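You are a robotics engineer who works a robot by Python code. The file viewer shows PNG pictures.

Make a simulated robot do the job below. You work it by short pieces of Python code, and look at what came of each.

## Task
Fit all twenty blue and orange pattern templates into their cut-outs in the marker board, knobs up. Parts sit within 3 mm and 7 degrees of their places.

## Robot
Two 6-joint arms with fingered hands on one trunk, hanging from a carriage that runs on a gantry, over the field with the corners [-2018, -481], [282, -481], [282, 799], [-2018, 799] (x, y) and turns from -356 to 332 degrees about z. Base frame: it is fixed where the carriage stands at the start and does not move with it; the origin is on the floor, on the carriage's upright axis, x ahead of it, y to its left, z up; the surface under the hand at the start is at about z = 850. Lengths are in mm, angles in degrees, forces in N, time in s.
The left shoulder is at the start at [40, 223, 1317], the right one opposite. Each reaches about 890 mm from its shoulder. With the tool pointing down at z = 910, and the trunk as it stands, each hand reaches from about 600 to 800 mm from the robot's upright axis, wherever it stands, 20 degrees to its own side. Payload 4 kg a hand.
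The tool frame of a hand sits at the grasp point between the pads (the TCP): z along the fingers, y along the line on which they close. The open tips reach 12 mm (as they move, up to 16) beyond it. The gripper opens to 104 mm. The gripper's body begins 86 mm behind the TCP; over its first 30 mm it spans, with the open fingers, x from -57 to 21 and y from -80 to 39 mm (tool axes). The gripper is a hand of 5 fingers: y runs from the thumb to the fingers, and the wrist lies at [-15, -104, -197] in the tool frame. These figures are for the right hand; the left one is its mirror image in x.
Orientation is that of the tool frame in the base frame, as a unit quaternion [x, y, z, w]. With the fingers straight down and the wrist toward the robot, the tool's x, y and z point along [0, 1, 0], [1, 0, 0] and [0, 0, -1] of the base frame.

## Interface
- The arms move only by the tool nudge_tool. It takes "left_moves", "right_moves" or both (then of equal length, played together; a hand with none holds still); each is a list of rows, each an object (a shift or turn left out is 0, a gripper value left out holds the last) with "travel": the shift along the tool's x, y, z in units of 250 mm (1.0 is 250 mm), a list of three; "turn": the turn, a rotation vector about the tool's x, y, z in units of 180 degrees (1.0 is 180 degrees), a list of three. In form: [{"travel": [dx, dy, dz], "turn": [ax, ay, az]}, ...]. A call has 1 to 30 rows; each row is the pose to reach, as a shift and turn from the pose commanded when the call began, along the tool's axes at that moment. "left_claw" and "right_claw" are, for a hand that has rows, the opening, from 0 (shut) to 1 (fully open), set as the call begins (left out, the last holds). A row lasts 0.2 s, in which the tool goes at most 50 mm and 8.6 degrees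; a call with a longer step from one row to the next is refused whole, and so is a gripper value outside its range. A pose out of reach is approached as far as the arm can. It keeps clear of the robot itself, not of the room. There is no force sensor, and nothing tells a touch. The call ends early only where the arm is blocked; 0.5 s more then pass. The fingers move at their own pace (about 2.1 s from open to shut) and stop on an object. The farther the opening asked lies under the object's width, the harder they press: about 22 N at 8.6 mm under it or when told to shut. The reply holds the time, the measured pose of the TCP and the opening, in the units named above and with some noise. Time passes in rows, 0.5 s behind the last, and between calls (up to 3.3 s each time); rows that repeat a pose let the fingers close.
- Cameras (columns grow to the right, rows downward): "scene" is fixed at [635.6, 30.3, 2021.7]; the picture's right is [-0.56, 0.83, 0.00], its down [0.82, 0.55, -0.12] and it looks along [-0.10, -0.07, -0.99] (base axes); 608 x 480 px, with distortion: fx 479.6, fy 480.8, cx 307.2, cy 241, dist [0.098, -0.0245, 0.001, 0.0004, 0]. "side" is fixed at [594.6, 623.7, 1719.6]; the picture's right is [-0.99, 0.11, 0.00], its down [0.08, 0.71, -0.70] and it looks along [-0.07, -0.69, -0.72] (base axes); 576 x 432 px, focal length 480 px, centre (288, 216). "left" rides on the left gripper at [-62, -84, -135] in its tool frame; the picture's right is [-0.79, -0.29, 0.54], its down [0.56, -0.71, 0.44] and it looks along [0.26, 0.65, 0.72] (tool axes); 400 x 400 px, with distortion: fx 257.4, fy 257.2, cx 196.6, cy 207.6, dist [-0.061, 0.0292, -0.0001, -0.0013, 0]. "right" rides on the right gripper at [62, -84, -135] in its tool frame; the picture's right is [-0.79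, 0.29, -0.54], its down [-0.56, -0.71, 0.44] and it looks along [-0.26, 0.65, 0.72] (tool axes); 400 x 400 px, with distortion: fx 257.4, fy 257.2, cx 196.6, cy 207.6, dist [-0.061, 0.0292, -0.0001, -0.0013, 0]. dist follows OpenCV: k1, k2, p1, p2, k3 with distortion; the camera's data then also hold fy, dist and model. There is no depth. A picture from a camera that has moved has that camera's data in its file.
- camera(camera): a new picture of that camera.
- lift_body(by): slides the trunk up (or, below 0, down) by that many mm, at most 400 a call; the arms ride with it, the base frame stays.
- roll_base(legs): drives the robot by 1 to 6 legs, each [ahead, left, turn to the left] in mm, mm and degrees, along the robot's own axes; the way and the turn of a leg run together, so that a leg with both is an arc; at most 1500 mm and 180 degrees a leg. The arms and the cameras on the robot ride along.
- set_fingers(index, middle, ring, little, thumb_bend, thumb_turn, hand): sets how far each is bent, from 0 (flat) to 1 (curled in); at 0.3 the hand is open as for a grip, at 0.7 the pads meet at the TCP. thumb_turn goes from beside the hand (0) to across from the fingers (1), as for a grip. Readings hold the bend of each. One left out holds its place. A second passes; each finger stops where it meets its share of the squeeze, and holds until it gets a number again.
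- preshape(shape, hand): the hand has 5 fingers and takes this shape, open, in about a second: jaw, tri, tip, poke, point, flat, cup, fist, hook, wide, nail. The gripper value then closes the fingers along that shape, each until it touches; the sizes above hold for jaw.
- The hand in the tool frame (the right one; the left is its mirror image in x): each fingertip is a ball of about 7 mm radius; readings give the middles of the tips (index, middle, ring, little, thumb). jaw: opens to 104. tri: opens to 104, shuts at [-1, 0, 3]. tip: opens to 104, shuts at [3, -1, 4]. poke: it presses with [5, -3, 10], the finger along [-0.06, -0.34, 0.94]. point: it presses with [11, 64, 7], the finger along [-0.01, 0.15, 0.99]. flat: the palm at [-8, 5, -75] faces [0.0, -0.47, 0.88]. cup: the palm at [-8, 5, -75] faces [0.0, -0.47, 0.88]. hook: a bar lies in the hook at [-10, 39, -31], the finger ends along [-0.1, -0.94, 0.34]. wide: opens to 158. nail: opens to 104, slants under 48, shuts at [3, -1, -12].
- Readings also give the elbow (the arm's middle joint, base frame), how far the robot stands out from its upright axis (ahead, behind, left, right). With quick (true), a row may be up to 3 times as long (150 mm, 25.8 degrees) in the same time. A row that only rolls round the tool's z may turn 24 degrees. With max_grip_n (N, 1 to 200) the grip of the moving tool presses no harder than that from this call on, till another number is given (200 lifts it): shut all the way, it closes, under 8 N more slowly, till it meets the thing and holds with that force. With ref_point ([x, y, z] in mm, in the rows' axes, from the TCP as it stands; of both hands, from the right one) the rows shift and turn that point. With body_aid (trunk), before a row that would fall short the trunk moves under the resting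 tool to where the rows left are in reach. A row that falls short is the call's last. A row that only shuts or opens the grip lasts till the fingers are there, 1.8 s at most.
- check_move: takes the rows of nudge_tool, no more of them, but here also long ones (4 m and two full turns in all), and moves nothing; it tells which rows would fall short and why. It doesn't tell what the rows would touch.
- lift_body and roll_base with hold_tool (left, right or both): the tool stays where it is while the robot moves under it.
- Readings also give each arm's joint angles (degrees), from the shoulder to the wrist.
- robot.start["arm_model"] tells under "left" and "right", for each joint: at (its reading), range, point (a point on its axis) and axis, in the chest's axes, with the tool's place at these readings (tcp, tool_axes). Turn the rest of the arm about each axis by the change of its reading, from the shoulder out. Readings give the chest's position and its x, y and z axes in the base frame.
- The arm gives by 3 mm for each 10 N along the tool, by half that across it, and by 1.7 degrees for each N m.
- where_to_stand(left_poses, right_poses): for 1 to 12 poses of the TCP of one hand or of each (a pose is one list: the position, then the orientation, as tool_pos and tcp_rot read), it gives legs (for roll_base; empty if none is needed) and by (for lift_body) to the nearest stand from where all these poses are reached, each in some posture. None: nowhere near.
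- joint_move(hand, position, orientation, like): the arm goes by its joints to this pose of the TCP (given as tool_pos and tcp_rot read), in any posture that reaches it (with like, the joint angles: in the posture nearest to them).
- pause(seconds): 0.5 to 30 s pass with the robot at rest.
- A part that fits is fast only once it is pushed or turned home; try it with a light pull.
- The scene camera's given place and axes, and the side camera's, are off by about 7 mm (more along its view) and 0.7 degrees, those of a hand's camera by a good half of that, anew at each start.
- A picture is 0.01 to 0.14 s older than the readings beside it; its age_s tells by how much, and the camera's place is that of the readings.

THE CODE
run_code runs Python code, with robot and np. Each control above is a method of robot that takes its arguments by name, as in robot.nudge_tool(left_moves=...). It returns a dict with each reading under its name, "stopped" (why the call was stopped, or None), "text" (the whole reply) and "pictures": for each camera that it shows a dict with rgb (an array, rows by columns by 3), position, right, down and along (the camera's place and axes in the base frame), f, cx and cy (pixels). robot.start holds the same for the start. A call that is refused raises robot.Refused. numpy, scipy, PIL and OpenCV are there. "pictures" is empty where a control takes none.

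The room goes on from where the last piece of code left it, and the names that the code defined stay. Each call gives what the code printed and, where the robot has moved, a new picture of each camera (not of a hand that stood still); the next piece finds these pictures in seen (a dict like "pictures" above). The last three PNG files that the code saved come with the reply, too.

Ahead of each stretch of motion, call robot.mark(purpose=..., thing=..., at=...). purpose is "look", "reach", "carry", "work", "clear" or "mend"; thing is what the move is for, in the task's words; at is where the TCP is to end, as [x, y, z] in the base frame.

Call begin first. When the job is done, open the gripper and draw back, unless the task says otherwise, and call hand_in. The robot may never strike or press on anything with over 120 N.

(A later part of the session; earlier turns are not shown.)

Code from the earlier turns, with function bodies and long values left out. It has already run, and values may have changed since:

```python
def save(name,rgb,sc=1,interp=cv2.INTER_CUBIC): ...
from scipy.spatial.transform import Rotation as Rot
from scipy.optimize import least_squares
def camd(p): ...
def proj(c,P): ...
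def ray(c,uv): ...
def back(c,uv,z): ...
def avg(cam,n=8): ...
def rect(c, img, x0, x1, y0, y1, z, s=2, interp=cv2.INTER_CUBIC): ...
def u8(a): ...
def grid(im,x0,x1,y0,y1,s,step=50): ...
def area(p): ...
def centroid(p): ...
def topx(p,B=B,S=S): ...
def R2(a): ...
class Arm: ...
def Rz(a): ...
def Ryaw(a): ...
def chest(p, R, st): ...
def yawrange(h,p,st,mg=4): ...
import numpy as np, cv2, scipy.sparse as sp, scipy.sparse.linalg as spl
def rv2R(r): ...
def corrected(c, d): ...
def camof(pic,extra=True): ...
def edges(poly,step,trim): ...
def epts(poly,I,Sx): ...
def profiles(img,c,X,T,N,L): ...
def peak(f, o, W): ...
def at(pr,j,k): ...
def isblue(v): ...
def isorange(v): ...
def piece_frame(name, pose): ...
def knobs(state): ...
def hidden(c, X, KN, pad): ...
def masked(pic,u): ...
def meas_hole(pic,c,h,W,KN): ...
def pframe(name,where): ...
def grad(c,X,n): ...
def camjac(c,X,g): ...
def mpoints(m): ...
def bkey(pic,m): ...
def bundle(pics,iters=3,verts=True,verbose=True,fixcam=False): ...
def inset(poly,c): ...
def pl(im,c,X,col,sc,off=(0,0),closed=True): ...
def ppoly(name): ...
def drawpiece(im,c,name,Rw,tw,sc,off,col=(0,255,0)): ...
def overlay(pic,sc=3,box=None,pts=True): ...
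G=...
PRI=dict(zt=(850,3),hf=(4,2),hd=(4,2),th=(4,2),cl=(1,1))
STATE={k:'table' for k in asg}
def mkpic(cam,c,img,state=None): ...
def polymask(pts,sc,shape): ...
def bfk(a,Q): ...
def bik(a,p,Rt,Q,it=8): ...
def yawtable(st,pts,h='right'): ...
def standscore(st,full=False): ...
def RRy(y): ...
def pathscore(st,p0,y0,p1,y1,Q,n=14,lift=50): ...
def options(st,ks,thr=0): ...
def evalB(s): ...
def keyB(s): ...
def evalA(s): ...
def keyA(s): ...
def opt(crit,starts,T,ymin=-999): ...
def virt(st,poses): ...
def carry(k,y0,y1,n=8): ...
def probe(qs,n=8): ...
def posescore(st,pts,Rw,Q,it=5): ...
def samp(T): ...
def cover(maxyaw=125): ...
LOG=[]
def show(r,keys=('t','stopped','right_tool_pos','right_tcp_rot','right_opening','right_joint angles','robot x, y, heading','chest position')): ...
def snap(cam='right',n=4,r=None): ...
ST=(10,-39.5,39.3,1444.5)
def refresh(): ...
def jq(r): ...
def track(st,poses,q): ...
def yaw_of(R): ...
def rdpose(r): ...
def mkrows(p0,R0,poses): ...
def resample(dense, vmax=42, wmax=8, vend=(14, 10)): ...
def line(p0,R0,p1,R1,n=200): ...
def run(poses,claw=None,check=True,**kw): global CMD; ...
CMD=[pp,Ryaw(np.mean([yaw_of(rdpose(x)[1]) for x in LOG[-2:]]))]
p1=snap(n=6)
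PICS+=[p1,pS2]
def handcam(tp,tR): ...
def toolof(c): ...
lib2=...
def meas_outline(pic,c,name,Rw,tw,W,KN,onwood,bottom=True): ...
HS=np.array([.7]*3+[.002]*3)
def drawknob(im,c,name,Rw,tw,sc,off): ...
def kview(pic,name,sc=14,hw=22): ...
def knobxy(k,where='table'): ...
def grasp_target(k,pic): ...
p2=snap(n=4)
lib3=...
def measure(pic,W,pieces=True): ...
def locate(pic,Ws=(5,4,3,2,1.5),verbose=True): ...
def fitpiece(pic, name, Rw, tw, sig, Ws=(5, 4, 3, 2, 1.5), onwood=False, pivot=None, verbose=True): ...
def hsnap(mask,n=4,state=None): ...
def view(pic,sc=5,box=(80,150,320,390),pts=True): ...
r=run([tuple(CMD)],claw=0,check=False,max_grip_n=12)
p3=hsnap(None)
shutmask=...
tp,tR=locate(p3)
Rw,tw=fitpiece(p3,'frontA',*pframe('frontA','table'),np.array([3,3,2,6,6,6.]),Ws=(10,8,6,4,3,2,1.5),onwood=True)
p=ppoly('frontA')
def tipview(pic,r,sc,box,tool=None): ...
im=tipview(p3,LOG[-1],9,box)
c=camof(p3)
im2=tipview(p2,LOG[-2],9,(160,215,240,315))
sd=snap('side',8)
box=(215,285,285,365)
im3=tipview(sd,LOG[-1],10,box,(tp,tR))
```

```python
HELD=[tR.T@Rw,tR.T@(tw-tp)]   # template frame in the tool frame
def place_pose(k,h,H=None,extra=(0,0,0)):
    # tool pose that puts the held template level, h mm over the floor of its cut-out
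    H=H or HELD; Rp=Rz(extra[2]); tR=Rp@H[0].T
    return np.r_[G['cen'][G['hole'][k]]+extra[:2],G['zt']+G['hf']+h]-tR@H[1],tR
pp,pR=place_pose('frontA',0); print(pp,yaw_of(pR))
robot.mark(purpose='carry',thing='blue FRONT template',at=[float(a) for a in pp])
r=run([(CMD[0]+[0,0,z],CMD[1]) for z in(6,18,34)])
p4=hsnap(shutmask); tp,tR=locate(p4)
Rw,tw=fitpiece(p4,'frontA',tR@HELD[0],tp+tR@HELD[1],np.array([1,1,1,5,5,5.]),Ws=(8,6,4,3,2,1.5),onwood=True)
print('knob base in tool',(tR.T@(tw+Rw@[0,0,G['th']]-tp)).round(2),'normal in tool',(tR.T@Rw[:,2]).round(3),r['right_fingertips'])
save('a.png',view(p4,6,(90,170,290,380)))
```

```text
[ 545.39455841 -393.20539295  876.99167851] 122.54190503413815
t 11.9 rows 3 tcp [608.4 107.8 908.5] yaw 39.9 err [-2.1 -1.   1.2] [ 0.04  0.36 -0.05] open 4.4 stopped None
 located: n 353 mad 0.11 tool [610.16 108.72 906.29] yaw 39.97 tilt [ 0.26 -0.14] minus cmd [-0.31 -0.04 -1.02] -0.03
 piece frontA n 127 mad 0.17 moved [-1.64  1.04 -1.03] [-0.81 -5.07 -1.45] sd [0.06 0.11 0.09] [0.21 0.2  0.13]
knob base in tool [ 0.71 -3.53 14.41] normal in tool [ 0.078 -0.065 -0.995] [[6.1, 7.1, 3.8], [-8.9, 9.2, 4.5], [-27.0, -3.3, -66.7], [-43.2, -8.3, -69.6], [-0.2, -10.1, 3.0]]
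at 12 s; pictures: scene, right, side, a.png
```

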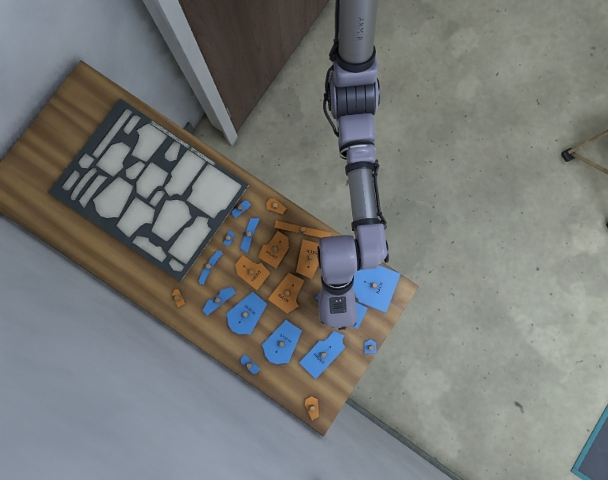

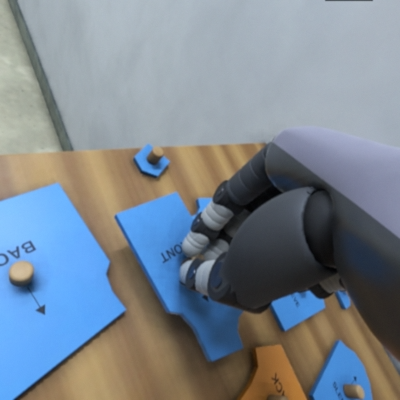

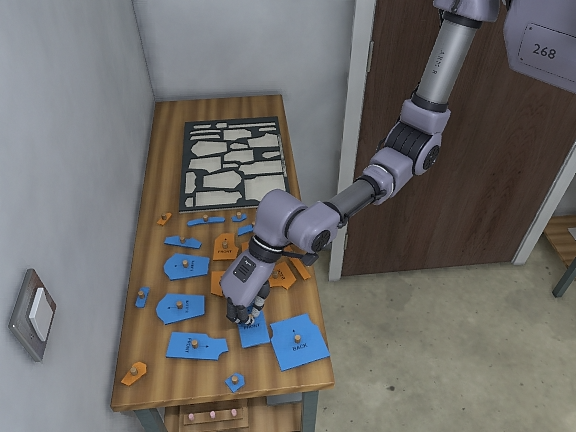

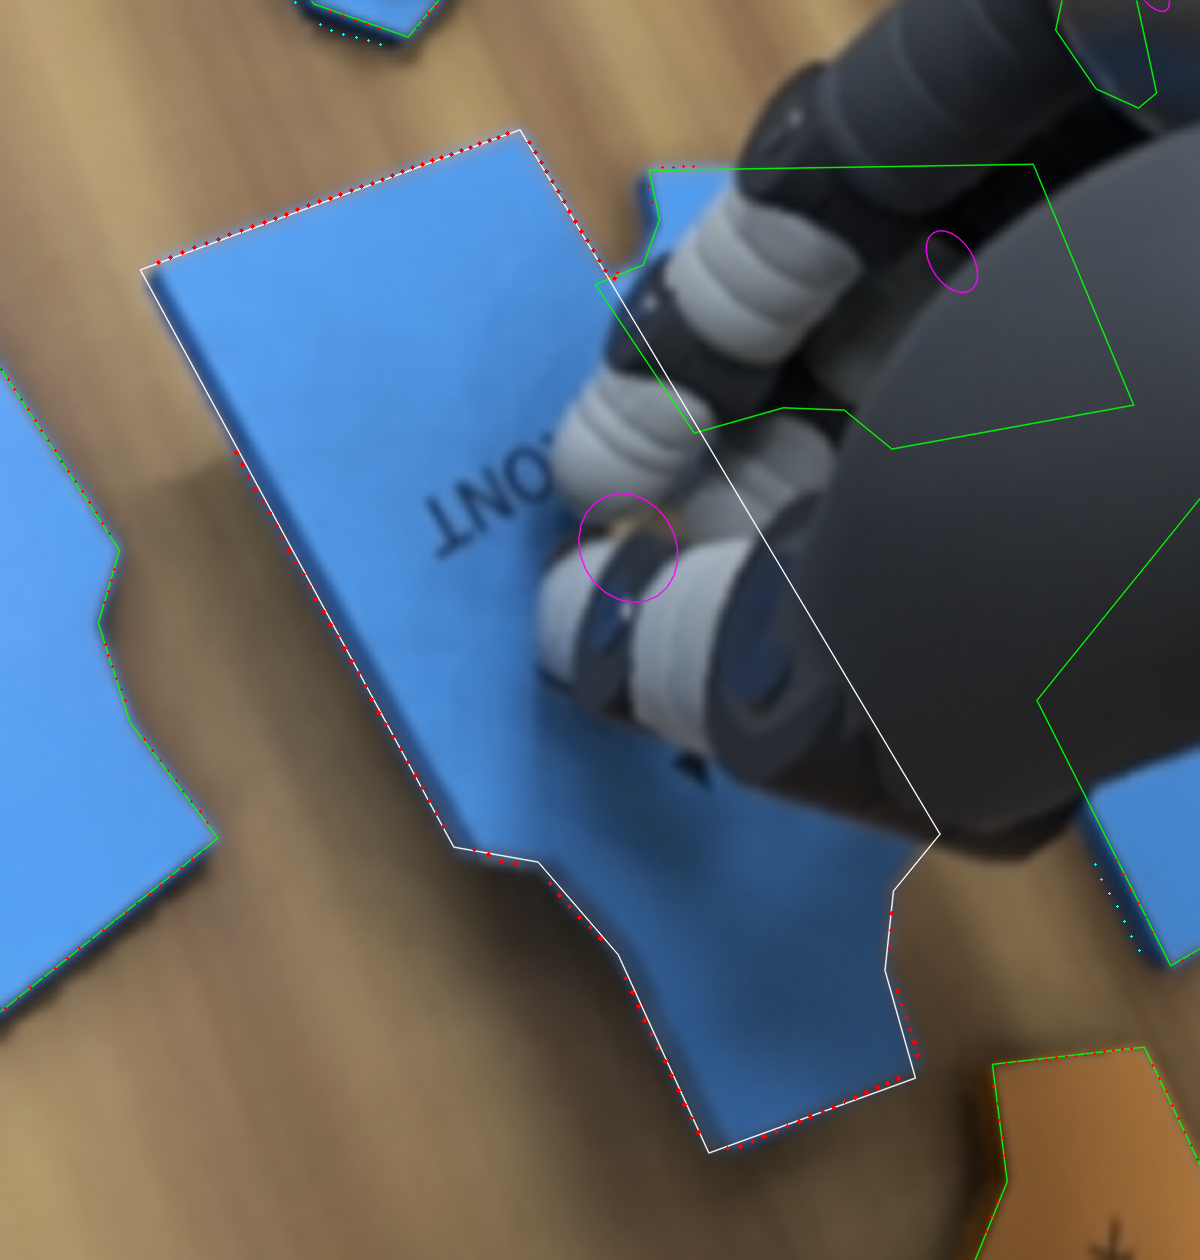

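```python
lib4=r'''
from scipy.special import ndtr
BLUR={'right':1.0,'left':.7,'scene':.62,'side':.6}
def meas_outline(pic,c,name,Rw,tw,W,KN,onwood,bottom=True):
    h=G['hole'][name]; poly=G['H'][h]; px=np.linalg.norm(c['position']-tw)/c['f']; sb=BLUR[pic['cam']]
    I,Sx=edges(poly,max(1.5,2*px),max(2.2,1+2*px)); p,t,n=epts(poly,I,Sx); z=np.zeros((len(p),1))
    p=p-G['cen'][h]-G['cl']*n; N=np.c_[n,z]@Rw.T; T=np.c_[t,z]@Rw.T
    vis=G['th']
    if not onwood: vis=np.clip(tw[2]+G['th']-(G['zt']+G['hf']+G['hd']),.8,G['th'])
    Xb=np.c_[p,z+G['th']-vis]@Rw.T+tw; X=np.c_[p,z+G['th']]@Rw.T+tw
    u,ni,o,pr,ok=profiles(pic['img'],c,X,T,N,W+9); band=np.clip(((proj(c,Xb)-u)*ni).sum(1),0,4.5)
    h_,w_=pic['img'].shape[:2]; ok=(((X-c['position'])@c['R'][2])>30)&(u[:,0]>W+5)&(u[:,0]<w_-W-6)&(u[:,1]>W+5)&(u[:,1]<h_-W-6)
    orange=G['orange'][name]; f=isorange if orange else isblue; r=np.arange(len(p))
    if orange: a=pr[...,0]-pr[...,2]; b=1.3*(pr[...,1]-.68*pr[...,0])+.7*(pr[...,2]-.36*pr[...,0])
    else: a=pr[...,2]-.45*pr[...,0]; b=pr[...,0]-.36*pr[...,2]
    jb=np.clip(np.arange(len(o))[None]+np.round(band*4).astype(int)[:,None],0,len(o)-1)
    x,g,o1,j=peak(-a+np.take_along_axis(b,jb,1),o,W); ok&=o1&(g>7)
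    d=o[None]-x[:,None]; m0=2.2*sb
    def mean(lo,hi):
        w=((d>=lo)&(d<=hi))*1.; return (pr*w[...,None]).sum(1)/np.maximum(w.sum(1),1)[:,None]
    Tc=mean(-m0-1,-m0); Bg=mean(band[:,None]+m0,band[:,None]+m0+1); win=((d>=-m0)&(d<=band[:,None]+m0))*1.
    k=np.full(len(p),.4); x0=x.copy()
    for it in range(4):
        z1=(o[None]-x[:,None])/sb; z2=z1-band[:,None]/sb; P1=ndtr(z1); P2=ndtr(z2); d1=np.exp(-z1**2/2)/2.5066/sb; d2=np.exp(-z2**2/2)/2.5066/sb
        M=Tc[:,None]*(1-P1+k[:,None]*(P1-P2))[...,None]+Bg[:,None]*P2[...,None]
        Jx=Tc[:,None]*(d1-k[:,None]*(d1-d2))[...,None]-Bg[:,None]*d2[...,None]; Jk=Tc[:,None]*(P1-P2)[...,None]
        e=(pr-M)*win[...,None]; Jx=Jx*win[...,None]; Jk=Jk*win[...,None]; lam=(30/.15)**2
        A=(Jx*Jx).sum((1,2))+1; Bq=(Jx*Jk).sum((1,2)); D=(Jk*Jk).sum((1,2))+lam; e1=(Jx*e).sum((1,2)); e2=(Jk*e).sum((1,2))+lam*(.4-k)
        det=A*D-Bq*Bq; x=x+np.clip((D*e1-Bq*e2)/det,-.5,.5); k=np.clip(k+(A*e2-Bq*e1)/det,.05,1)
    rms=np.sqrt((e**2).sum((1,2))/np.maximum(3*win.sum(1),1)); info=np.sqrt(det/D)
    cosang=(Tc*Bg).sum(1)/np.linalg.norm(Tc,axis=1)/np.maximum(np.linalg.norm(Bg,axis=1),1)
    same=f(Bg)&(cosang>.995)&(Bg.max(1)>.6*Tc.max(1))
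    ok&=f(Tc)&~same&(np.abs(x-x0)<1.2)&(info>40)&(rms<.08*info+2)
    um=u+ni*x[:,None]; ok&=~masked(pic,um)&~hidden(c,X,KN,2*px+1)
    w=np.clip(info/130,.4,1)
    return dict(kind='piece',name=name,I=I[ok],S=Sx[ok],far=np.zeros(ok.sum(),bool),u=um[ok],n=ni[ok],w=w[ok],band=band[ok],k=k[ok],info=info[ok],rms=rms[ok])
def isblue(v): return (v[:,2]-v[:,0]>.38*v[:,2])&(v[:,2]>70)
def isorange(v): return (v[:,0]-v[:,2]>.5*v[:,0])&(v[:,0]>80)&(v[:,1]<.76*v[:,0])
'''
open('lib4.py','w').write(lib4); exec(lib4)
PRI['th']=(4,.01)
p4['skip']={'frontB'}
PICS+=[p2]; p2['sig']=HS
for W in(2,1.5,1.5):
    for p in PICS: measure(p,W)
    bundle(PICS,3,verbose=True if W==1.5 else False)
for p in(p3,p4):
    tp,tR=locate(p)
    Rw,tw=fitpiece(p,'frontA',tR@HELD[0],tp+tR@HELD[1],np.array([1,1,1,5,5,5.]),Ws=(8,6,4,3,2,1.5),onwood=True)
    print('knob base in tool',(tR.T@(tw+Rw@[0,0,G['th']]-tp)).round(2),'normal in tool',(tR.T@Rw[:,2]).round(3),np.percentile(p['held'][3]['info'],[10,50,90]),np.percentile(p['held'][3]['rms'],[10,50,90]))
save('a.png',view(p4,6,(90,170,290,380)))
```

```text
<string>:31: RuntimeWarning: invalid value encountered in divide
tips [[0.4, 0.7], [-0.1, 0.3], [-0.5, -0.7], [-0.0, -1.5]]
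{'zt': '854.85+-0.66', 'hf': '4.48+-0.13', 'hd': '4.12+-0.11', 'th': '4.00+-0.01', 'cl': '0.49+-0.07'}
scene [ 1.55  2.79 -0.54] [ 0.17 -0.14  0.02] +- [1.  1.2 0.9]
side [ 1.65  1.34 -0.39] [0.04 0.35 0.29] +- [0.8 0.7 1. ]
right [-1.83  0.81 -1.46] [-0.46  0.14  0.51] +- [0.3 0.3 0.6]
left [ 0.12  0.03 -1.38] [0.1  0.04 0.07] +- [2.  1.9 2.1]
('scene', 'hole') 2046 mad 0.07 bias [0.16 0.13]
('scene', 'b') 1054 mad 0.08 bias [0.04 0.  ]
('scene', 'o') 104 mad 0.07 bias [-0.03  0.  ]
('side', 'hole') 774 mad 0.17 bias [0.13 0.1 ]
('side', 'o') 354 mad 0.12 bias [0.15 0.  ]
('side', 'b') 928 mad 0.09 bias [0.16 0.  ]
('right', 'hole') 1462 mad 0.16 bias [ 0.35 -0.02]
('right', 'b') 1338 mad 0.08 bias [0.3 0. ]
('right', 'o') 296 mad 0.20 bias [0.15 0.  ]
('left', 'o') 15 mad 0.17 bias [0.13 0.  ]
('left', 'b') 6 mad 0.09 bias [0.14 0.  ]
tips [[0.4, 0.6], [-0.1, 0.3], [-0.5, -0.7], [-0.0, -1.6]]
{'zt': '854.93+-0.66', 'hf': '4.61+-0.13', 'hd': '4.24+-0.11', 'th': '4.00+-0.01', 'cl': '0.58+-0.07'}
scene [ 1.39  2.6  -0.62] [ 0.17 -0.14  0.02] +- [1.  1.2 0.9]
side [ 1.56  1.18 -0.53] [0.04 0.36 0.29] +- [0.8 0.7 1. ]
right [-1.9   0.93 -1.45] [-0.44  0.17  0.51] +- [0.3 0.3 0.6]
left [ 0.16 -0.08 -1.39] [0.08 0.05 0.04] +- [2.  1.9 2. ]
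('scene', 'hole') 2038 mad 0.07 bias [0.14 0.11]
('scene', 'b') 1058 mad 0.07 bias [0.05 0.  ]
('scene', 'o') 105 mad 0.08 bias [-0.01  0.  ]
('side', 'hole') 772 mad 0.17 bias [0.13 0.09]
('side', 'o') 358 mad 0.12 bias [0.15 0.  ]
('side', 'b') 930 mad 0.09 bias [0.16 0.  ]
('right', 'hole') 1435 mad 0.14 bias [ 0.33 -0.  ]
('right', 'b') 1349 mad 0.07 bias [0.32 0.  ]
('right', 'o') 298 mad 0.21 bias [0.18 0.  ]
('left', 'o') 16 mad 0.15 bias [0.17 0.  ]
('left', 'b') 6 mad 0.09 bias [0.15 0.  ]
 located: n 261 mad 0.07 tool [610.49 108.65 872.69] yaw 39.94 tilt [ 0.25 -0.11] minus cmd [ 0.02 -0.11 -0.62] -0.06
 piece frontA n 142 mad 0.05 moved [0.24 0.13 0.03] [-0.05  0.03 -0.1 ] sd [0.05 0.08 0.08] [0.14 0.14 0.09]
knob base in tool [-0.54 -3.23 13.78] normal in tool [ 0.01  -0.006 -1.   ] [101.75169201 171.80523362 220.4460913 ] [2.35711688 4.15940835 5.42320229]
 located: n 284 mad 0.07 tool [610.02 108.26 906.61] yaw 39.93 tilt [ 0.26 -0.13] minus cmd [-0.44 -0.5  -0.69] -0.07
 piece frontA n 137 mad 0.11 moved [ 0.26  0.12 -0.21] [ 0.76 -0.22 -0.14] sd [0.05 0.09 0.08] [0.17 0.15 0.11]
knob base in tool [-0.49 -3.1  14.01] normal in tool [ 0.002 -0.018 -1.   ] [ 70.60899715 120.32364649 172.19867141] [2.92086702 5.07980426 7.23310579]
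at 12 s; pictures: a.png
```

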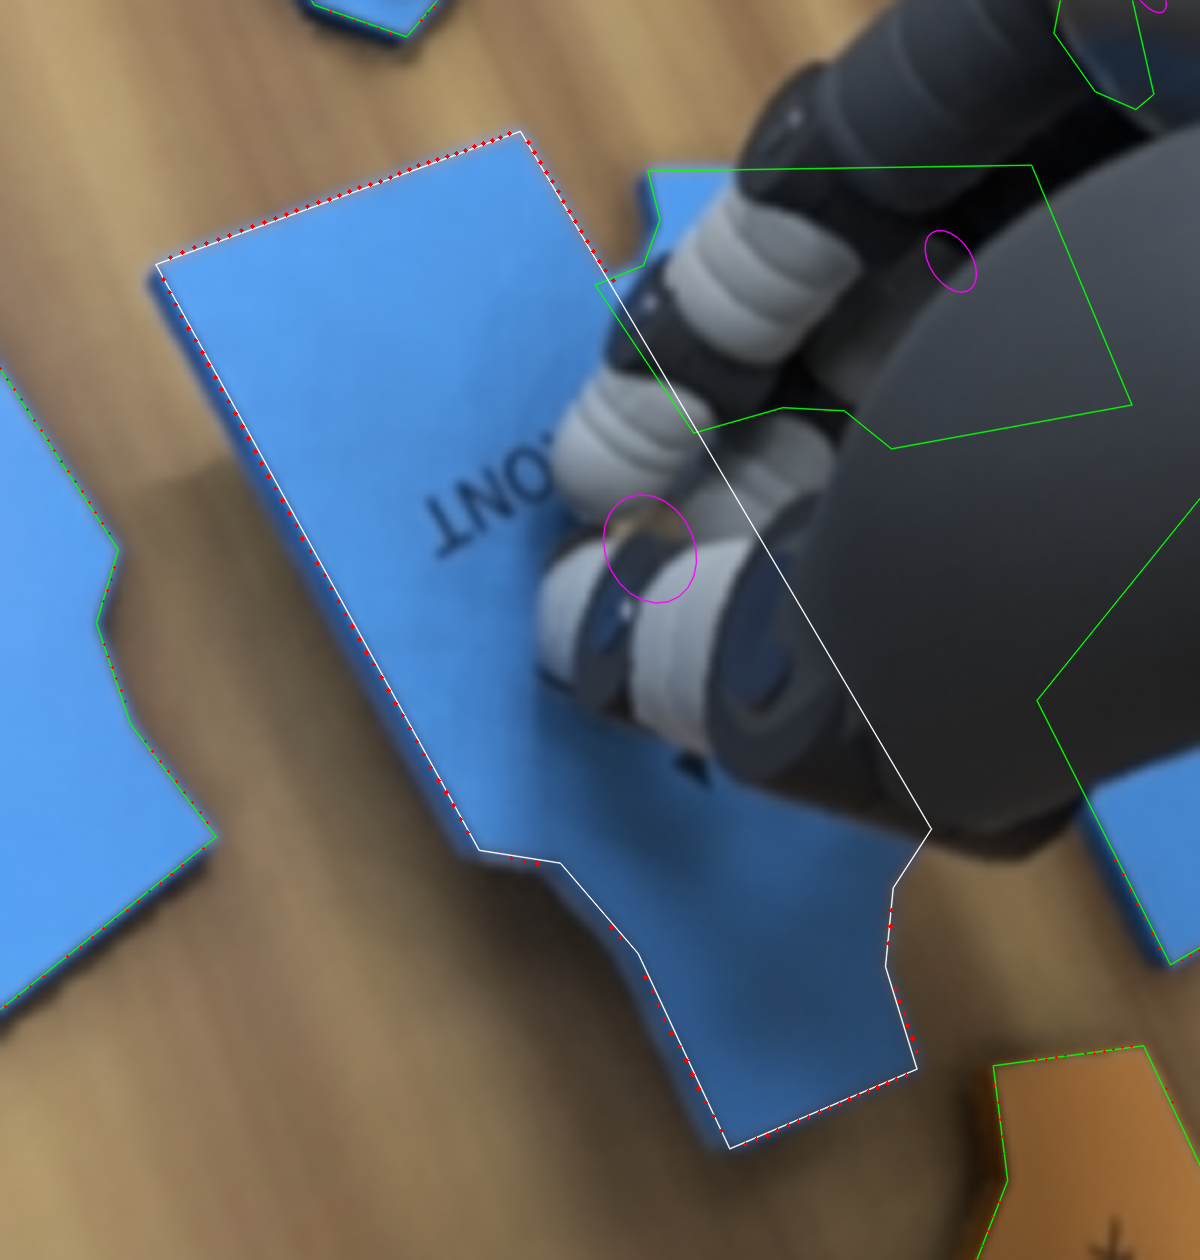

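```python
lib5=lib4.replace("    Tc=mean(-m0-1,-m0); Bg=mean(band[:,None]+m0,band[:,None]+m0+1);","    Ts=mean(-m0-1,-m0); Bs=mean(band[:,None]+m0,band[:,None]+m0+1); ref=np.maximum(np.maximum(Ts.max(1),Bs.max(1)),20)[:,None,None]\n    pr=ref*(np.maximum(pr,0)/ref)**GAM\n    Tc=mean(-m0-1,-m0); Bg=mean(band[:,None]+m0,band[:,None]+m0+1);")
lib5=lib5.replace("k=np.full(len(p),.4)","k=np.full(len(p),.2)").replace("lam*(.4-k)","lam*(.2-k)").replace("/det,.05,1)","/det,.0,1)").replace("lam=(30/.15)**2","lam=(15/.15)**2")
lib5=lib5.replace("    cosang=","    Tc,Bg=Ts,Bs\n    cosang=").replace("/np.linalg.norm(Tc,axis=1)/","/np.maximum(np.linalg.norm(Tc,axis=1),1)/").replace("(rms<.08*info+2)","(rms<.09*info+4)").replace("info/130","info/170")
lib5+=r'''
GAM=2.2
def meas_hole(pic,c,h,W,KN):
    poly=G['H'][h]; dist=np.linalg.norm(c['position']-np.r_[G['cen'][h],G['zt']]); px=dist/c['f']
    I,Sx=edges(poly,max(2.,2*px),max(2,2*px)); p,t,n=epts(poly,I,Sx)
    far=((c['position'][:2]-p)*n).sum(1)<0
    X=np.c_[p,G['zt']+G['hf']+np.where(far,0,G['hd'])]; z=np.zeros((len(p),1))
    u,ni,o,pr,ok=profiles(pic['img'],c,X,np.c_[t,z],np.c_[n,z],W+3)
    lum=pr.mean(2); x0,g,ok2,j=peak(-lum,o,W); k=10 if pic['cam'] in('left','right') else 6
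    lin=-(np.maximum(lum,0)/255)**GAM; lin=np.where(np.abs(o[None]-x0[:,None])<4,lin,np.where(o[None]<x0[:,None],at(lin,j,-15)[:,None],at(lin,j,15)[:,None]))
    x,_,ok3,j=peak(lin,o,W+1)
    vi=at(pr,j,-k); vo=at(pr,j,k)
    ok&=ok2&ok3&(np.abs(x-x0)<1)&(g>10)&(vi.min(1)>75)&(np.ptp(vi,axis=1)<.2*vi.mean(1))&(vo.max(1)<.6*vi.mean(1))&(np.ptp(vo,axis=1)<30)
    um=u+ni*x[:,None]; ok&=~masked(pic,um)&~hidden(c,X,KN,2*px)
    return dict(kind='hole',name=h,I=I[ok],S=Sx[ok],far=far[ok],u=um[ok],n=ni[ok],w=np.where(far,.6,1.)[ok])
'''
open('lib5.py','w').write(lib5); exec(lib5)
for k in G['bias']: G['bias'][k][:]=0
for i,W in enumerate((2,1.5,1.5,1.5)):
    for p in PICS: measure(p,W)
    bundle(PICS,3,verbose=i==3)
for p in(p3,p4):
    tp,tR=locate(p)
    Rw,tw=fitpiece(p,'frontA',tR@HELD[0],tp+tR@HELD[1],np.array([1,1,1,5,5,5.]),Ws=(8,6,4,3,2,1.5),onwood=True)
    print('knob base in tool',(tR.T@(tw+Rw@[0,0,G['th']]-tp)).round(2),'normal in tool',(tR.T@Rw[:,2]).round(3),np.percentile(p['held'][3]['info'],[10,50,90]),np.percentile(p['held'][3]['rms'],[10,50,90]))
for p in PICS: print(p['cam'],p['d'][:3].round(2),np.degrees(p['d'][3:]).round(2))
```

```text
tips [[0.3, 0.5], [-0.2, 0.2], [-0.5, -0.9], [-0.1, -1.7]]
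{'zt': '855.47+-0.66', 'hf': '4.68+-0.16', 'hd': '4.71+-0.14', 'th': '4.00+-0.01', 'cl': '0.87+-0.08'}
scene [ 1.27  1.55 -0.75] [ 0.13 -0.15  0.01] +- [1.1 1.3 1. ]
side [ 1.66 -0.28 -0.94] [0.   0.35 0.28] +- [0.8 0.7 1. ]
right [-2.19  1.25 -1.58] [-0.37  0.27  0.49] +- [0.3 0.3 0.6]
left [ 0.02 -0.18 -1.76] [0.1  0.04 0.02] +- [2.  1.9 2. ]
('scene', 'hole') 2144 mad 0.07 bias [-0.08 -0.12]
('scene', 'o') 190 mad 0.08 bias [-0.07  0.  ]
('scene', 'b') 1094 mad 0.06 bias [-0.11  0.  ]
('side', 'hole') 785 mad 0.15 bias [-0.03 -0.12]
('side', 'o') 424 mad 0.12 bias [0.08 0.  ]
('side', 'b') 943 mad 0.10 bias [0.04 0.  ]
('right', 'hole') 1293 mad 0.10 bias [-0.04 -0.26]
('right', 'b') 1370 mad 0.07 bias [0.11 0.  ]
('right', 'o') 305 mad 0.14 bias [0.1 0. ]
('left', 'o') 16 mad 0.09 bias [0.14 0.  ]
('left', 'b') 6 mad 0.07 bias [0.19 0.  ]
 located: n 276 mad 0.06 tool [610.62 108.53 872.94] yaw 39.90 tilt [ 0.33 -0.03] minus cmd [ 0.15 -0.23 -0.36] -0.10
 piece frontA n 143 mad 0.06 moved [ 0.04 -0.01  0.31] [ 0.   -0.02 -0.1 ] sd [0.05 0.07 0.08] [0.14 0.14 0.09]
knob base in tool [-0.52 -3.46 13.5 ] normal in tool [ 0.009 -0.007 -1.   ] [113.38535309 214.10116505 237.78476023] [2.76311501 4.32188249 5.1466632 ]
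 located: n 294 mad 0.07 tool [610.1  108.17 906.83] yaw 39.89 tilt [ 0.31 -0.06] minus cmd [-0.37 -0.59 -0.48] -0.11
 piece frontA n 143 mad 0.10 moved [-0.    0.08  0.16] [ 0.65 -0.49 -0.15] sd [0.05 0.08 0.08] [0.14 0.15 0.1 ]
knob base in tool [-0.39 -3.3  13.64] normal in tool [ 0.006 -0.021 -1.   ] [ 64.65417665 133.95073448 226.40135102] [2.72608038 3.87419522 6.82941179]
scene [-0.  0.  0.] [-0. -0.  0.]
side [ 0.  0. -0.] [-0.  0. -0.]
right [ 0.95  1.94 -0.45] [-0.11  0.03  0.02]
left [ 0.   -0.03 -0.28] [0.01 0.   0.  ]
right [ 0.42  2.34 -0.96] [-0.11  0.    0.03]
right [-0.64 -0.5   0.04] [-0.03  0.04 -0.05]
scene [-0. -0. -0.] [ 0. -0.  0.]
side [-0. -0.  0.] [ 0. -0.  0.]
right [-0.33 -0.4   0.46] [-0.02 -0.01  0.02]
scene [0. 0. 0.] [-0.  0. -0.]
right [-0.03 -1.18  0.44] [0.03 0.03 0.07]
at 12 s; pictures: none, as the robot has not moved
```

```python
tp,tR=toolof(camof(p3)); _,Rw,tw,_=p3['held']; HELD=[tR.T@Rw,tR.T@(tw-tp)]
def smooth(s): s=np.clip(s,0,1); return s*s*(3-2*s)
def arc(p0,R0,p1,R1,zc,dyaw=None,n=400,prof=1.):
    # rise, cross at height zc while turning, come down; corners rounded
    y0=yaw_of(R0); y1=yaw_of(R1); dy=(y1-y0+180)%360-180
    if dyaw is not None: dy+=360*round((dyaw-dy)/360)
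    T0=Rot.from_matrix(Ryaw(y0).T@R0).as_rotvec(); T1=Rot.from_matrix(Ryaw(y1).T@R1).as_rotvec()
    D=max(np.linalg.norm((p1-p0)[:2]),abs(dy)*3,30); up=max(zc-p0[2],0); dn=max(zc-p1[2],0)
    a=max(up-14,0); b=max(dn-14,0); L=a+D+b+28; out=[]
    def ramp(l,a,w): # integral of a smooth step starting at a
        x=np.clip((l-a)/w,0,1); return w*(x**3-x**4/2)+np.maximum(l-a-w,0)
    for l in np.linspace(0,L,n):
        s=(ramp(l,a,28)-ramp(l,L-b-28,28))/(L-a-b-28)
        zu=(l-ramp(l,a,2*min(up,14)+1e-6)) if up>0 else 0; zd=((L-l)-ramp(L-l,b,2*min(dn,14)+1e-6)) if dn>0 else 0
        z=min(p0[2],zc)+zu+min(p1[2],zc)+zd-zc+(1-s)*max(p0[2]-zc,0)+s*max(p1[2]-zc,0)
        f=s**prof if prof>=1 else 1-(1-s)**(1/prof)
        out.append((np.r_[p0[:2]+(p1-p0)[:2]*s,z],Ryaw(y0+dy*f)@rv2R(T0+(T1-T0)*s)))
    out[-1]=(np.array(p1,float),R1)
    return out
pp,pR=place_pose('frontA',G['hd']+11)
ps=resample(arc(*CMD,pp,pR,912))
sc,Q=track(ST,ps,jq(LOG[-1])); print(len(ps),sc.round(0)); print(np.array([np.r_[p,yaw_of(R)] for p,R in ps]).round(1))
r=run(ps)
p5=hsnap(shutmask,6); p5['c']=handcam(*CMD)
save('a.png',overlay(p5,3,pts=False))
```

```text
15 [22. 30. 37. 39. 40. 40. 39. 38. 36. 34. 31. 28. 25. 22. 21.]
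[[ 608.3   91.8  912.    42.8]
 [ 603.9   58.4  912.    48.3]
 [ 598.9   19.5  912.    54.7]
 [ 593.7  -20.7  912.    61.3]
 [ 588.6  -59.5  912.    67.7]
 [ 583.6  -98.4  912.    74.1]
 [ 578.6 -137.2  912.    80.5]
 [ 573.5 -176.   912.    86.9]
 [ 568.3 -216.2  912.    93.5]
 [ 563.3 -255.1  912.    99.9]
 [ 558.3 -293.9  912.   106.3]
 [ 553.2 -332.7  912.   112.7]
 [ 548.5 -368.9  912.   118.6]
 [ 545.5 -392.2  907.1  122.5]
 [ 545.4 -393.2  893.3  122.6]]
t 15.4 rows 15 tcp [ 545.4 -393.1  894.3] yaw 122.9 err [0.  0.1 1. ] [ 0.06 -0.28  0.25] open 0.0 stopped None
at 15 s; pictures: scene, right, side, a.png
```

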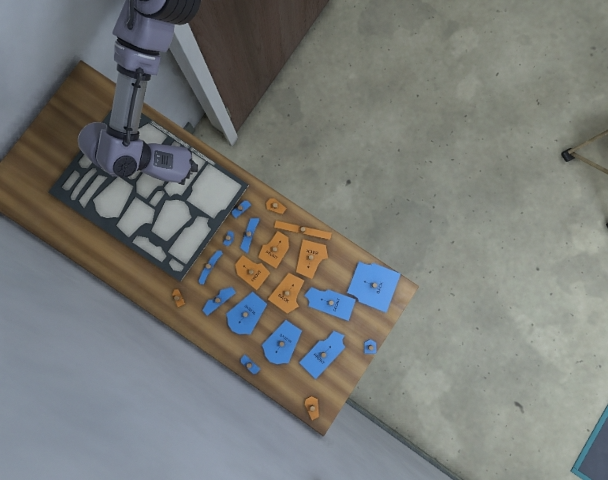

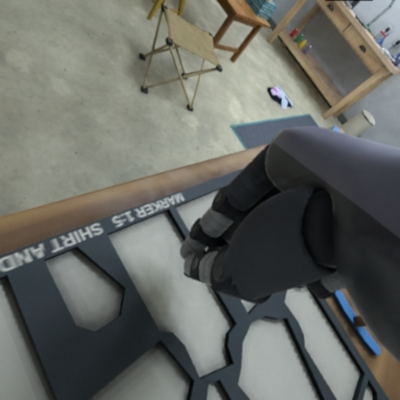

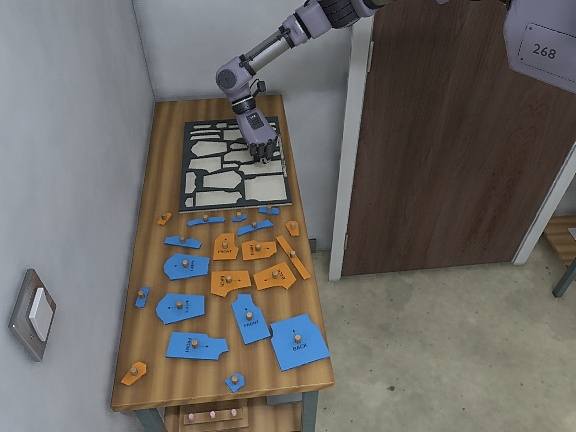

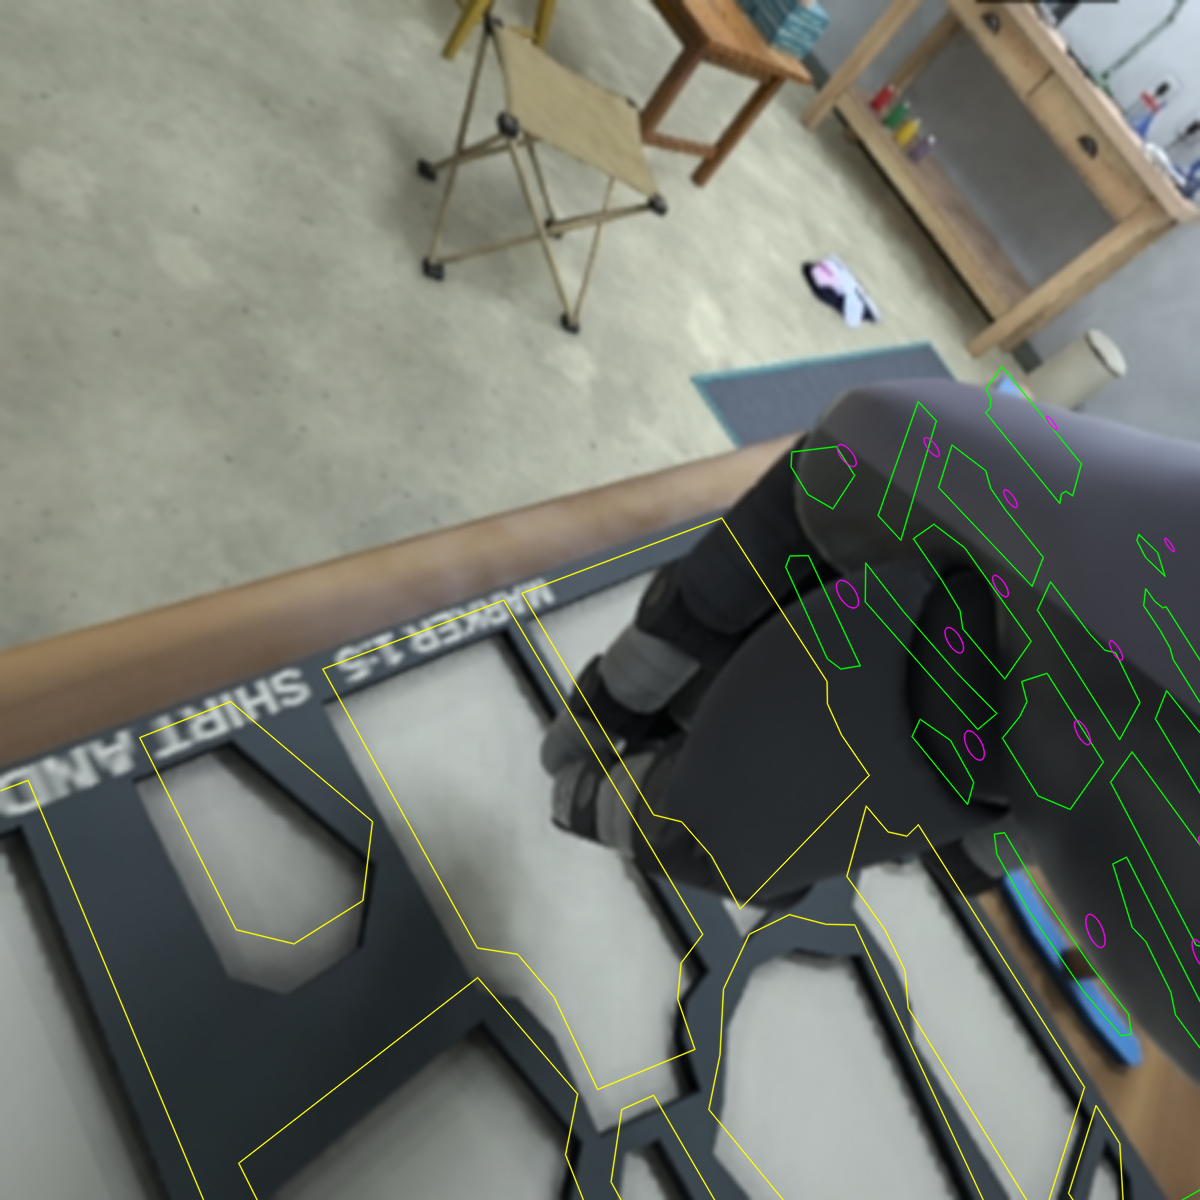

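```python
sS=snap('scene',6); sD=snap('side',6)
print(LOG[-1]['text'])
# start value for this picture from a few corners
c=camof(p5); Hh=G['H']; zT=G['zt']+G['hf']+G['hd']
def nearest(h,uv):
    X=np.c_[Hh[h],np.full(len(Hh[h]),zT)]; return X[np.linalg.norm(proj(c,X)-np.array(uv)/3,axis=1).argmin()]
cor=[(nearest('front2',(323,668)),(326,706)),(nearest('opock2',(140,737)),(133,779)),(nearest('ofront2',(478,978)),(484,1022)),(nearest('front2',(598,1088)),(606,1132)),(nearest('opock2',(294,943)),(288,994)),(nearest('opock2',(230,702)),(231,742))]
X=np.array([a for a,b in cor]); U=np.array([b for a,b in cor])/3-.33
f=least_squares(lambda d:np.r_[(proj(corrected(p5['c'],G['cam']['right']+d),X)-U).ravel(),d[:3]/10,d[3:]/.006],np.zeros(6)); p5['d']=f.x; print(f.x[:3],np.degrees(f.x[3:]),f.fun.round(1))
p5['sig']=np.array([10.]*3+[.02]*3); tp,tR=locate(p5,(3,2,1.5))
save('a.png',overlay(p5,4,(0,160,330,400)))
save('b.png',overlay(sS,6,(230,210,430,400),pts=False))
```

```text
t: 15.4
left_tool_pos: [197.7, 662.8, 1210.9]
left_tcp_rot: [0.428, 0.904, 0.0, 0.0]
left_opening: 103.9
left_shape: jaw
left_bend: [0.3, 0.3, 0.3, 0.3, 0.3, 0.98]
left_fingertips: [[-11.1, 58.2, 4.0], [10.2, 59.2, 4.2], [31.0, 59.0, -0.4], [55.0, 54.9, -17.5], [0.3, -59.4, 1.4]]
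left_joint angles: [35.3, 28.1, 0.0, 98.8, 28.3, -96.1, 4.2]
left_elbow: [-50.2, 412.5, 1213.2]
right_tool_pos: [545.4, -393.1, 894.3]
right_tcp_rot: [-0.283, 0.959, -0.005, -0.001]
right_opening: 0.0
right_shape: tri
right_bend: [0.7, 0.72, 1.0, 1.0, 0.7, 1.0]
right_fingertips: [[5.8, 4.3, 3.9], [-10.0, 1.0, 2.8], [-27.0, -3.3, -66.7], [-43.3, -6.6, -71.0], [0.5, -4.1, 2.1]]
right_joint angles: [-19.4, 62.3, 0.0, 62.3, 108.7, -78.1, -124.4]
right_elbow: [356.6, -440.6, 1284.0]
right joints allow a turn about the tool's z of: [50.0, -70.0]
trunk travel left (down, up): [-617.0, 183.0]
robot x, y, heading: [12.8, -39.6, 39.2]
stands out: [668.0, 94.0, 487.0, 775.0]
chest position: [9.3, -39.6, 1443.7]
chest axes: [[0.7728, 0.6347, 0.0], [-0.6347, 0.7728, -0.0001], [0.0, 0.0001, 1.0]]
[-1.32188393 -7.56698476  4.23116067] [ 0.01422835 -0.04249329  0.05212928] [-1.1 -0.7  0.6  0.6 -0.6 -0.  -0.4  1.1  2.  -0.5 -0.9 -0.5 -0.1 -0.8
  0.4  0.  -0.1  0.2]
 located: n 207 mad 0.20 tool [ 537.78 -388.68  892.98] yaw 122.82 tilt [0.05 0.68] minus cmd [-7.6   4.57 -0.36] 0.19
at 15 s; pictures: a.png, b.png
```

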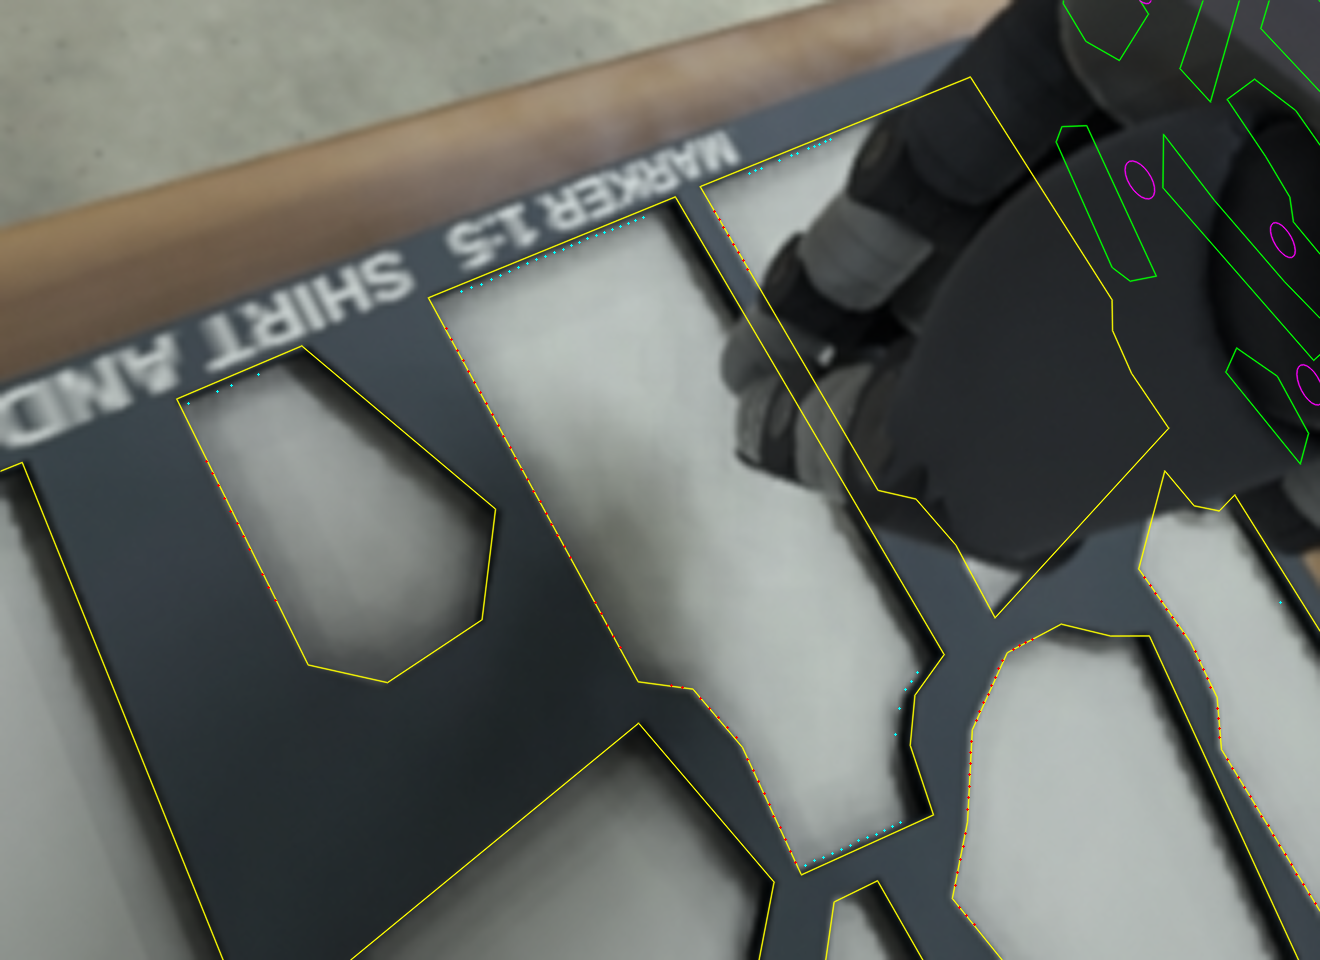

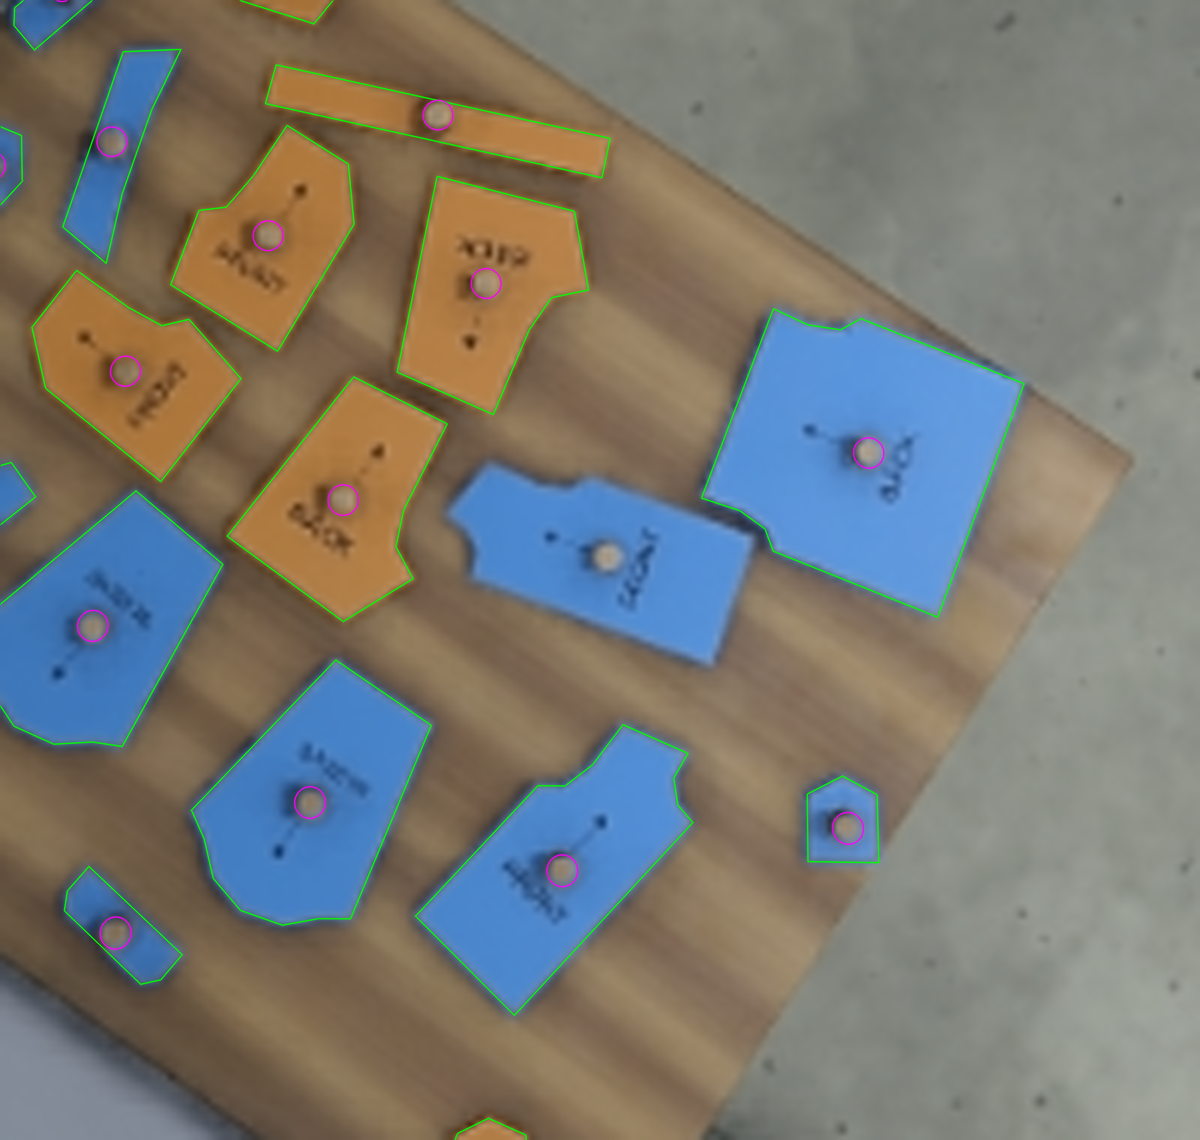

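```python
lib2=lib2.replace("[2.5]*3+[.005]*3 if hand else [5,5,8]+[.008]*3","[3,3,7]+[.006]*3 if hand else [6,6,12]+[.009]*3")
def reload():
    for s in(lib2,lib3,lib5): exec(s,globals())
reload()
# the template's new place counts as a new table pose; older pictures leave it out
for p in PICS: p['state']['frontA']='table0'
G['pose'][('frontA','table0')]=G['pose'][('frontA','table')].copy()
lib2=lib2.replace("(0 if where=='table' else G['hf'])","(0 if where.startswith('table') else G['hf'])").replace("(G['zt'] if v=='table' else","(G['zt'] if v.startswith('table') else")
lib3=lib3.replace("v=='table'","v.startswith('table')"); reload()
kn=back(camof(sS),np.array([230+607/6-.5,210+556/6-.5]),G['zt']+18); print(kn)
G['pose'][('frontA','table')]=np.r_[kn[:2],-77.]; STATE['frontA']='table'
sS['state']['frontA']='table'; sD['state']['frontA']='table'
sS['mask']=polymask([(70,60),(70,175),(140,185),(200,190),(200,140),(160,100),(160,60)],1,(480,608)); sD['mask']=polymask([(225,100),(245,168),(285,168),(283,100)],1,(432,576))
p5['sig']=HS; PICS+=[p5,sS,sD,p4]; p4['sig']=HS
for p in(p1,p2,p4): p['c']=handcam(*p['cmd'])
for i,W in enumerate((3,2,1.5,1.5)):
    if i==0:
        for p in(sS,sD): measure(p,3)
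    else:
        for p in PICS: measure(p,W)
    bundle(PICS,4,verbose=i==3)
for p in PICS:
    if p['cam']=='right': print(p['d'][:3].round(2),np.degrees(p['d'][3:]).round(2))
p3['c']=handcam(*p3['cmd']); p3['d']=p2['d'].copy(); tp,tR=locate(p3)
Rw,tw=fitpiece(p3,'frontA',*pframe('frontA','table0'),np.array([3,3,2,6,6,6.]),Ws=(10,8,6,4,3,2,1.5),onwood=True)
print('knob base in tool',(tR.T@(tw+Rw@[0,0,G['th']]-tp)).round(2))
```

```text
[610.36441751  78.33383803 873.47438311]
tips [[0.5, 0.7], [0.1, 0.5], [-0.4, -0.4], [0.2, -1.1]]
{'zt': '854.75+-0.62', 'hf': '4.32+-0.12', 'hd': '4.94+-0.11', 'th': '4.00+-0.01', 'cl': '1.01+-0.06'}
scene [ 0.72  2.54 -0.48] [ 0.15 -0.12  0.06] +- [0.9 1.2 0.9]
side [ 0.61  0.4  -0.94] [0.   0.39 0.31] +- [0.8 0.6 0.9]
right [-1.92  0.69 -0.2 ] [-0.46  0.17  0.56] +- [0.3 0.3 0.6]
left [-0.53  0.14 -3.59] [ 0.1  -0.07  0.08] +- [2.4 2.2 3.3]
('scene', 'hole') 2573 mad 0.08 bias [-0.13 -0.14]
('scene', 'o') 308 mad 0.09 bias [-0.06  0.  ]
('scene', 'b') 1537 mad 0.06 bias [-0.11  0.  ]
('side', 'hole') 1270 mad 0.15 bias [-0.07 -0.09]
('side', 'o') 655 mad 0.11 bias [0.09 0.  ]
('side', 'b') 1433 mad 0.10 bias [0.05 0.  ]
('right', 'hole') 1442 mad 0.10 bias [-0.12 -0.2 ]
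('right', 'b') 1659 mad 0.07 bias [0.12 0.  ]
('right', 'o') 342 mad 0.14 bias [0.13 0.  ]
('left', 'o') 15 mad 0.10 bias [0.19 0.  ]
('left', 'b') 6 mad 0.05 bias [0.14 0.  ]
[ 0.77  2.69 -1.16] [-0.03  0.08 -0.01]
[ 0.26  3.06 -1.67] [-0.04  0.05 -0.  ]
[-0.89 -0.15 -0.54] [ 0.02  0.14 -0.08]
[ 0.43 -0.52  0.26] [-0.16 -0.15  0.08]
[0.45 0.26 0.17] [-0.12 -0.12  0.13]
[-1.4  -5.65  3.11] [ 0.34  0.06 -0.22]
[-0.02  0.82 -0.36] [-0.08 -0.08  0.16]
 located: n 277 mad 0.06 tool [610.31 108.24 873.08] yaw 39.89 tilt [ 0.14 -0.04] minus cmd [-0.16 -0.51 -0.23] -0.11
 piece frontA n 144 mad 0.05 moved [-4.73 -2.73 -0.06] [-0.1  -0.37 -1.78] sd [0.05 0.07 0.08] [0.14 0.14 0.09]
knob base in tool [-0.25 -2.33 14.4 ]
at 15 s; pictures: none, as the robot has not moved
```

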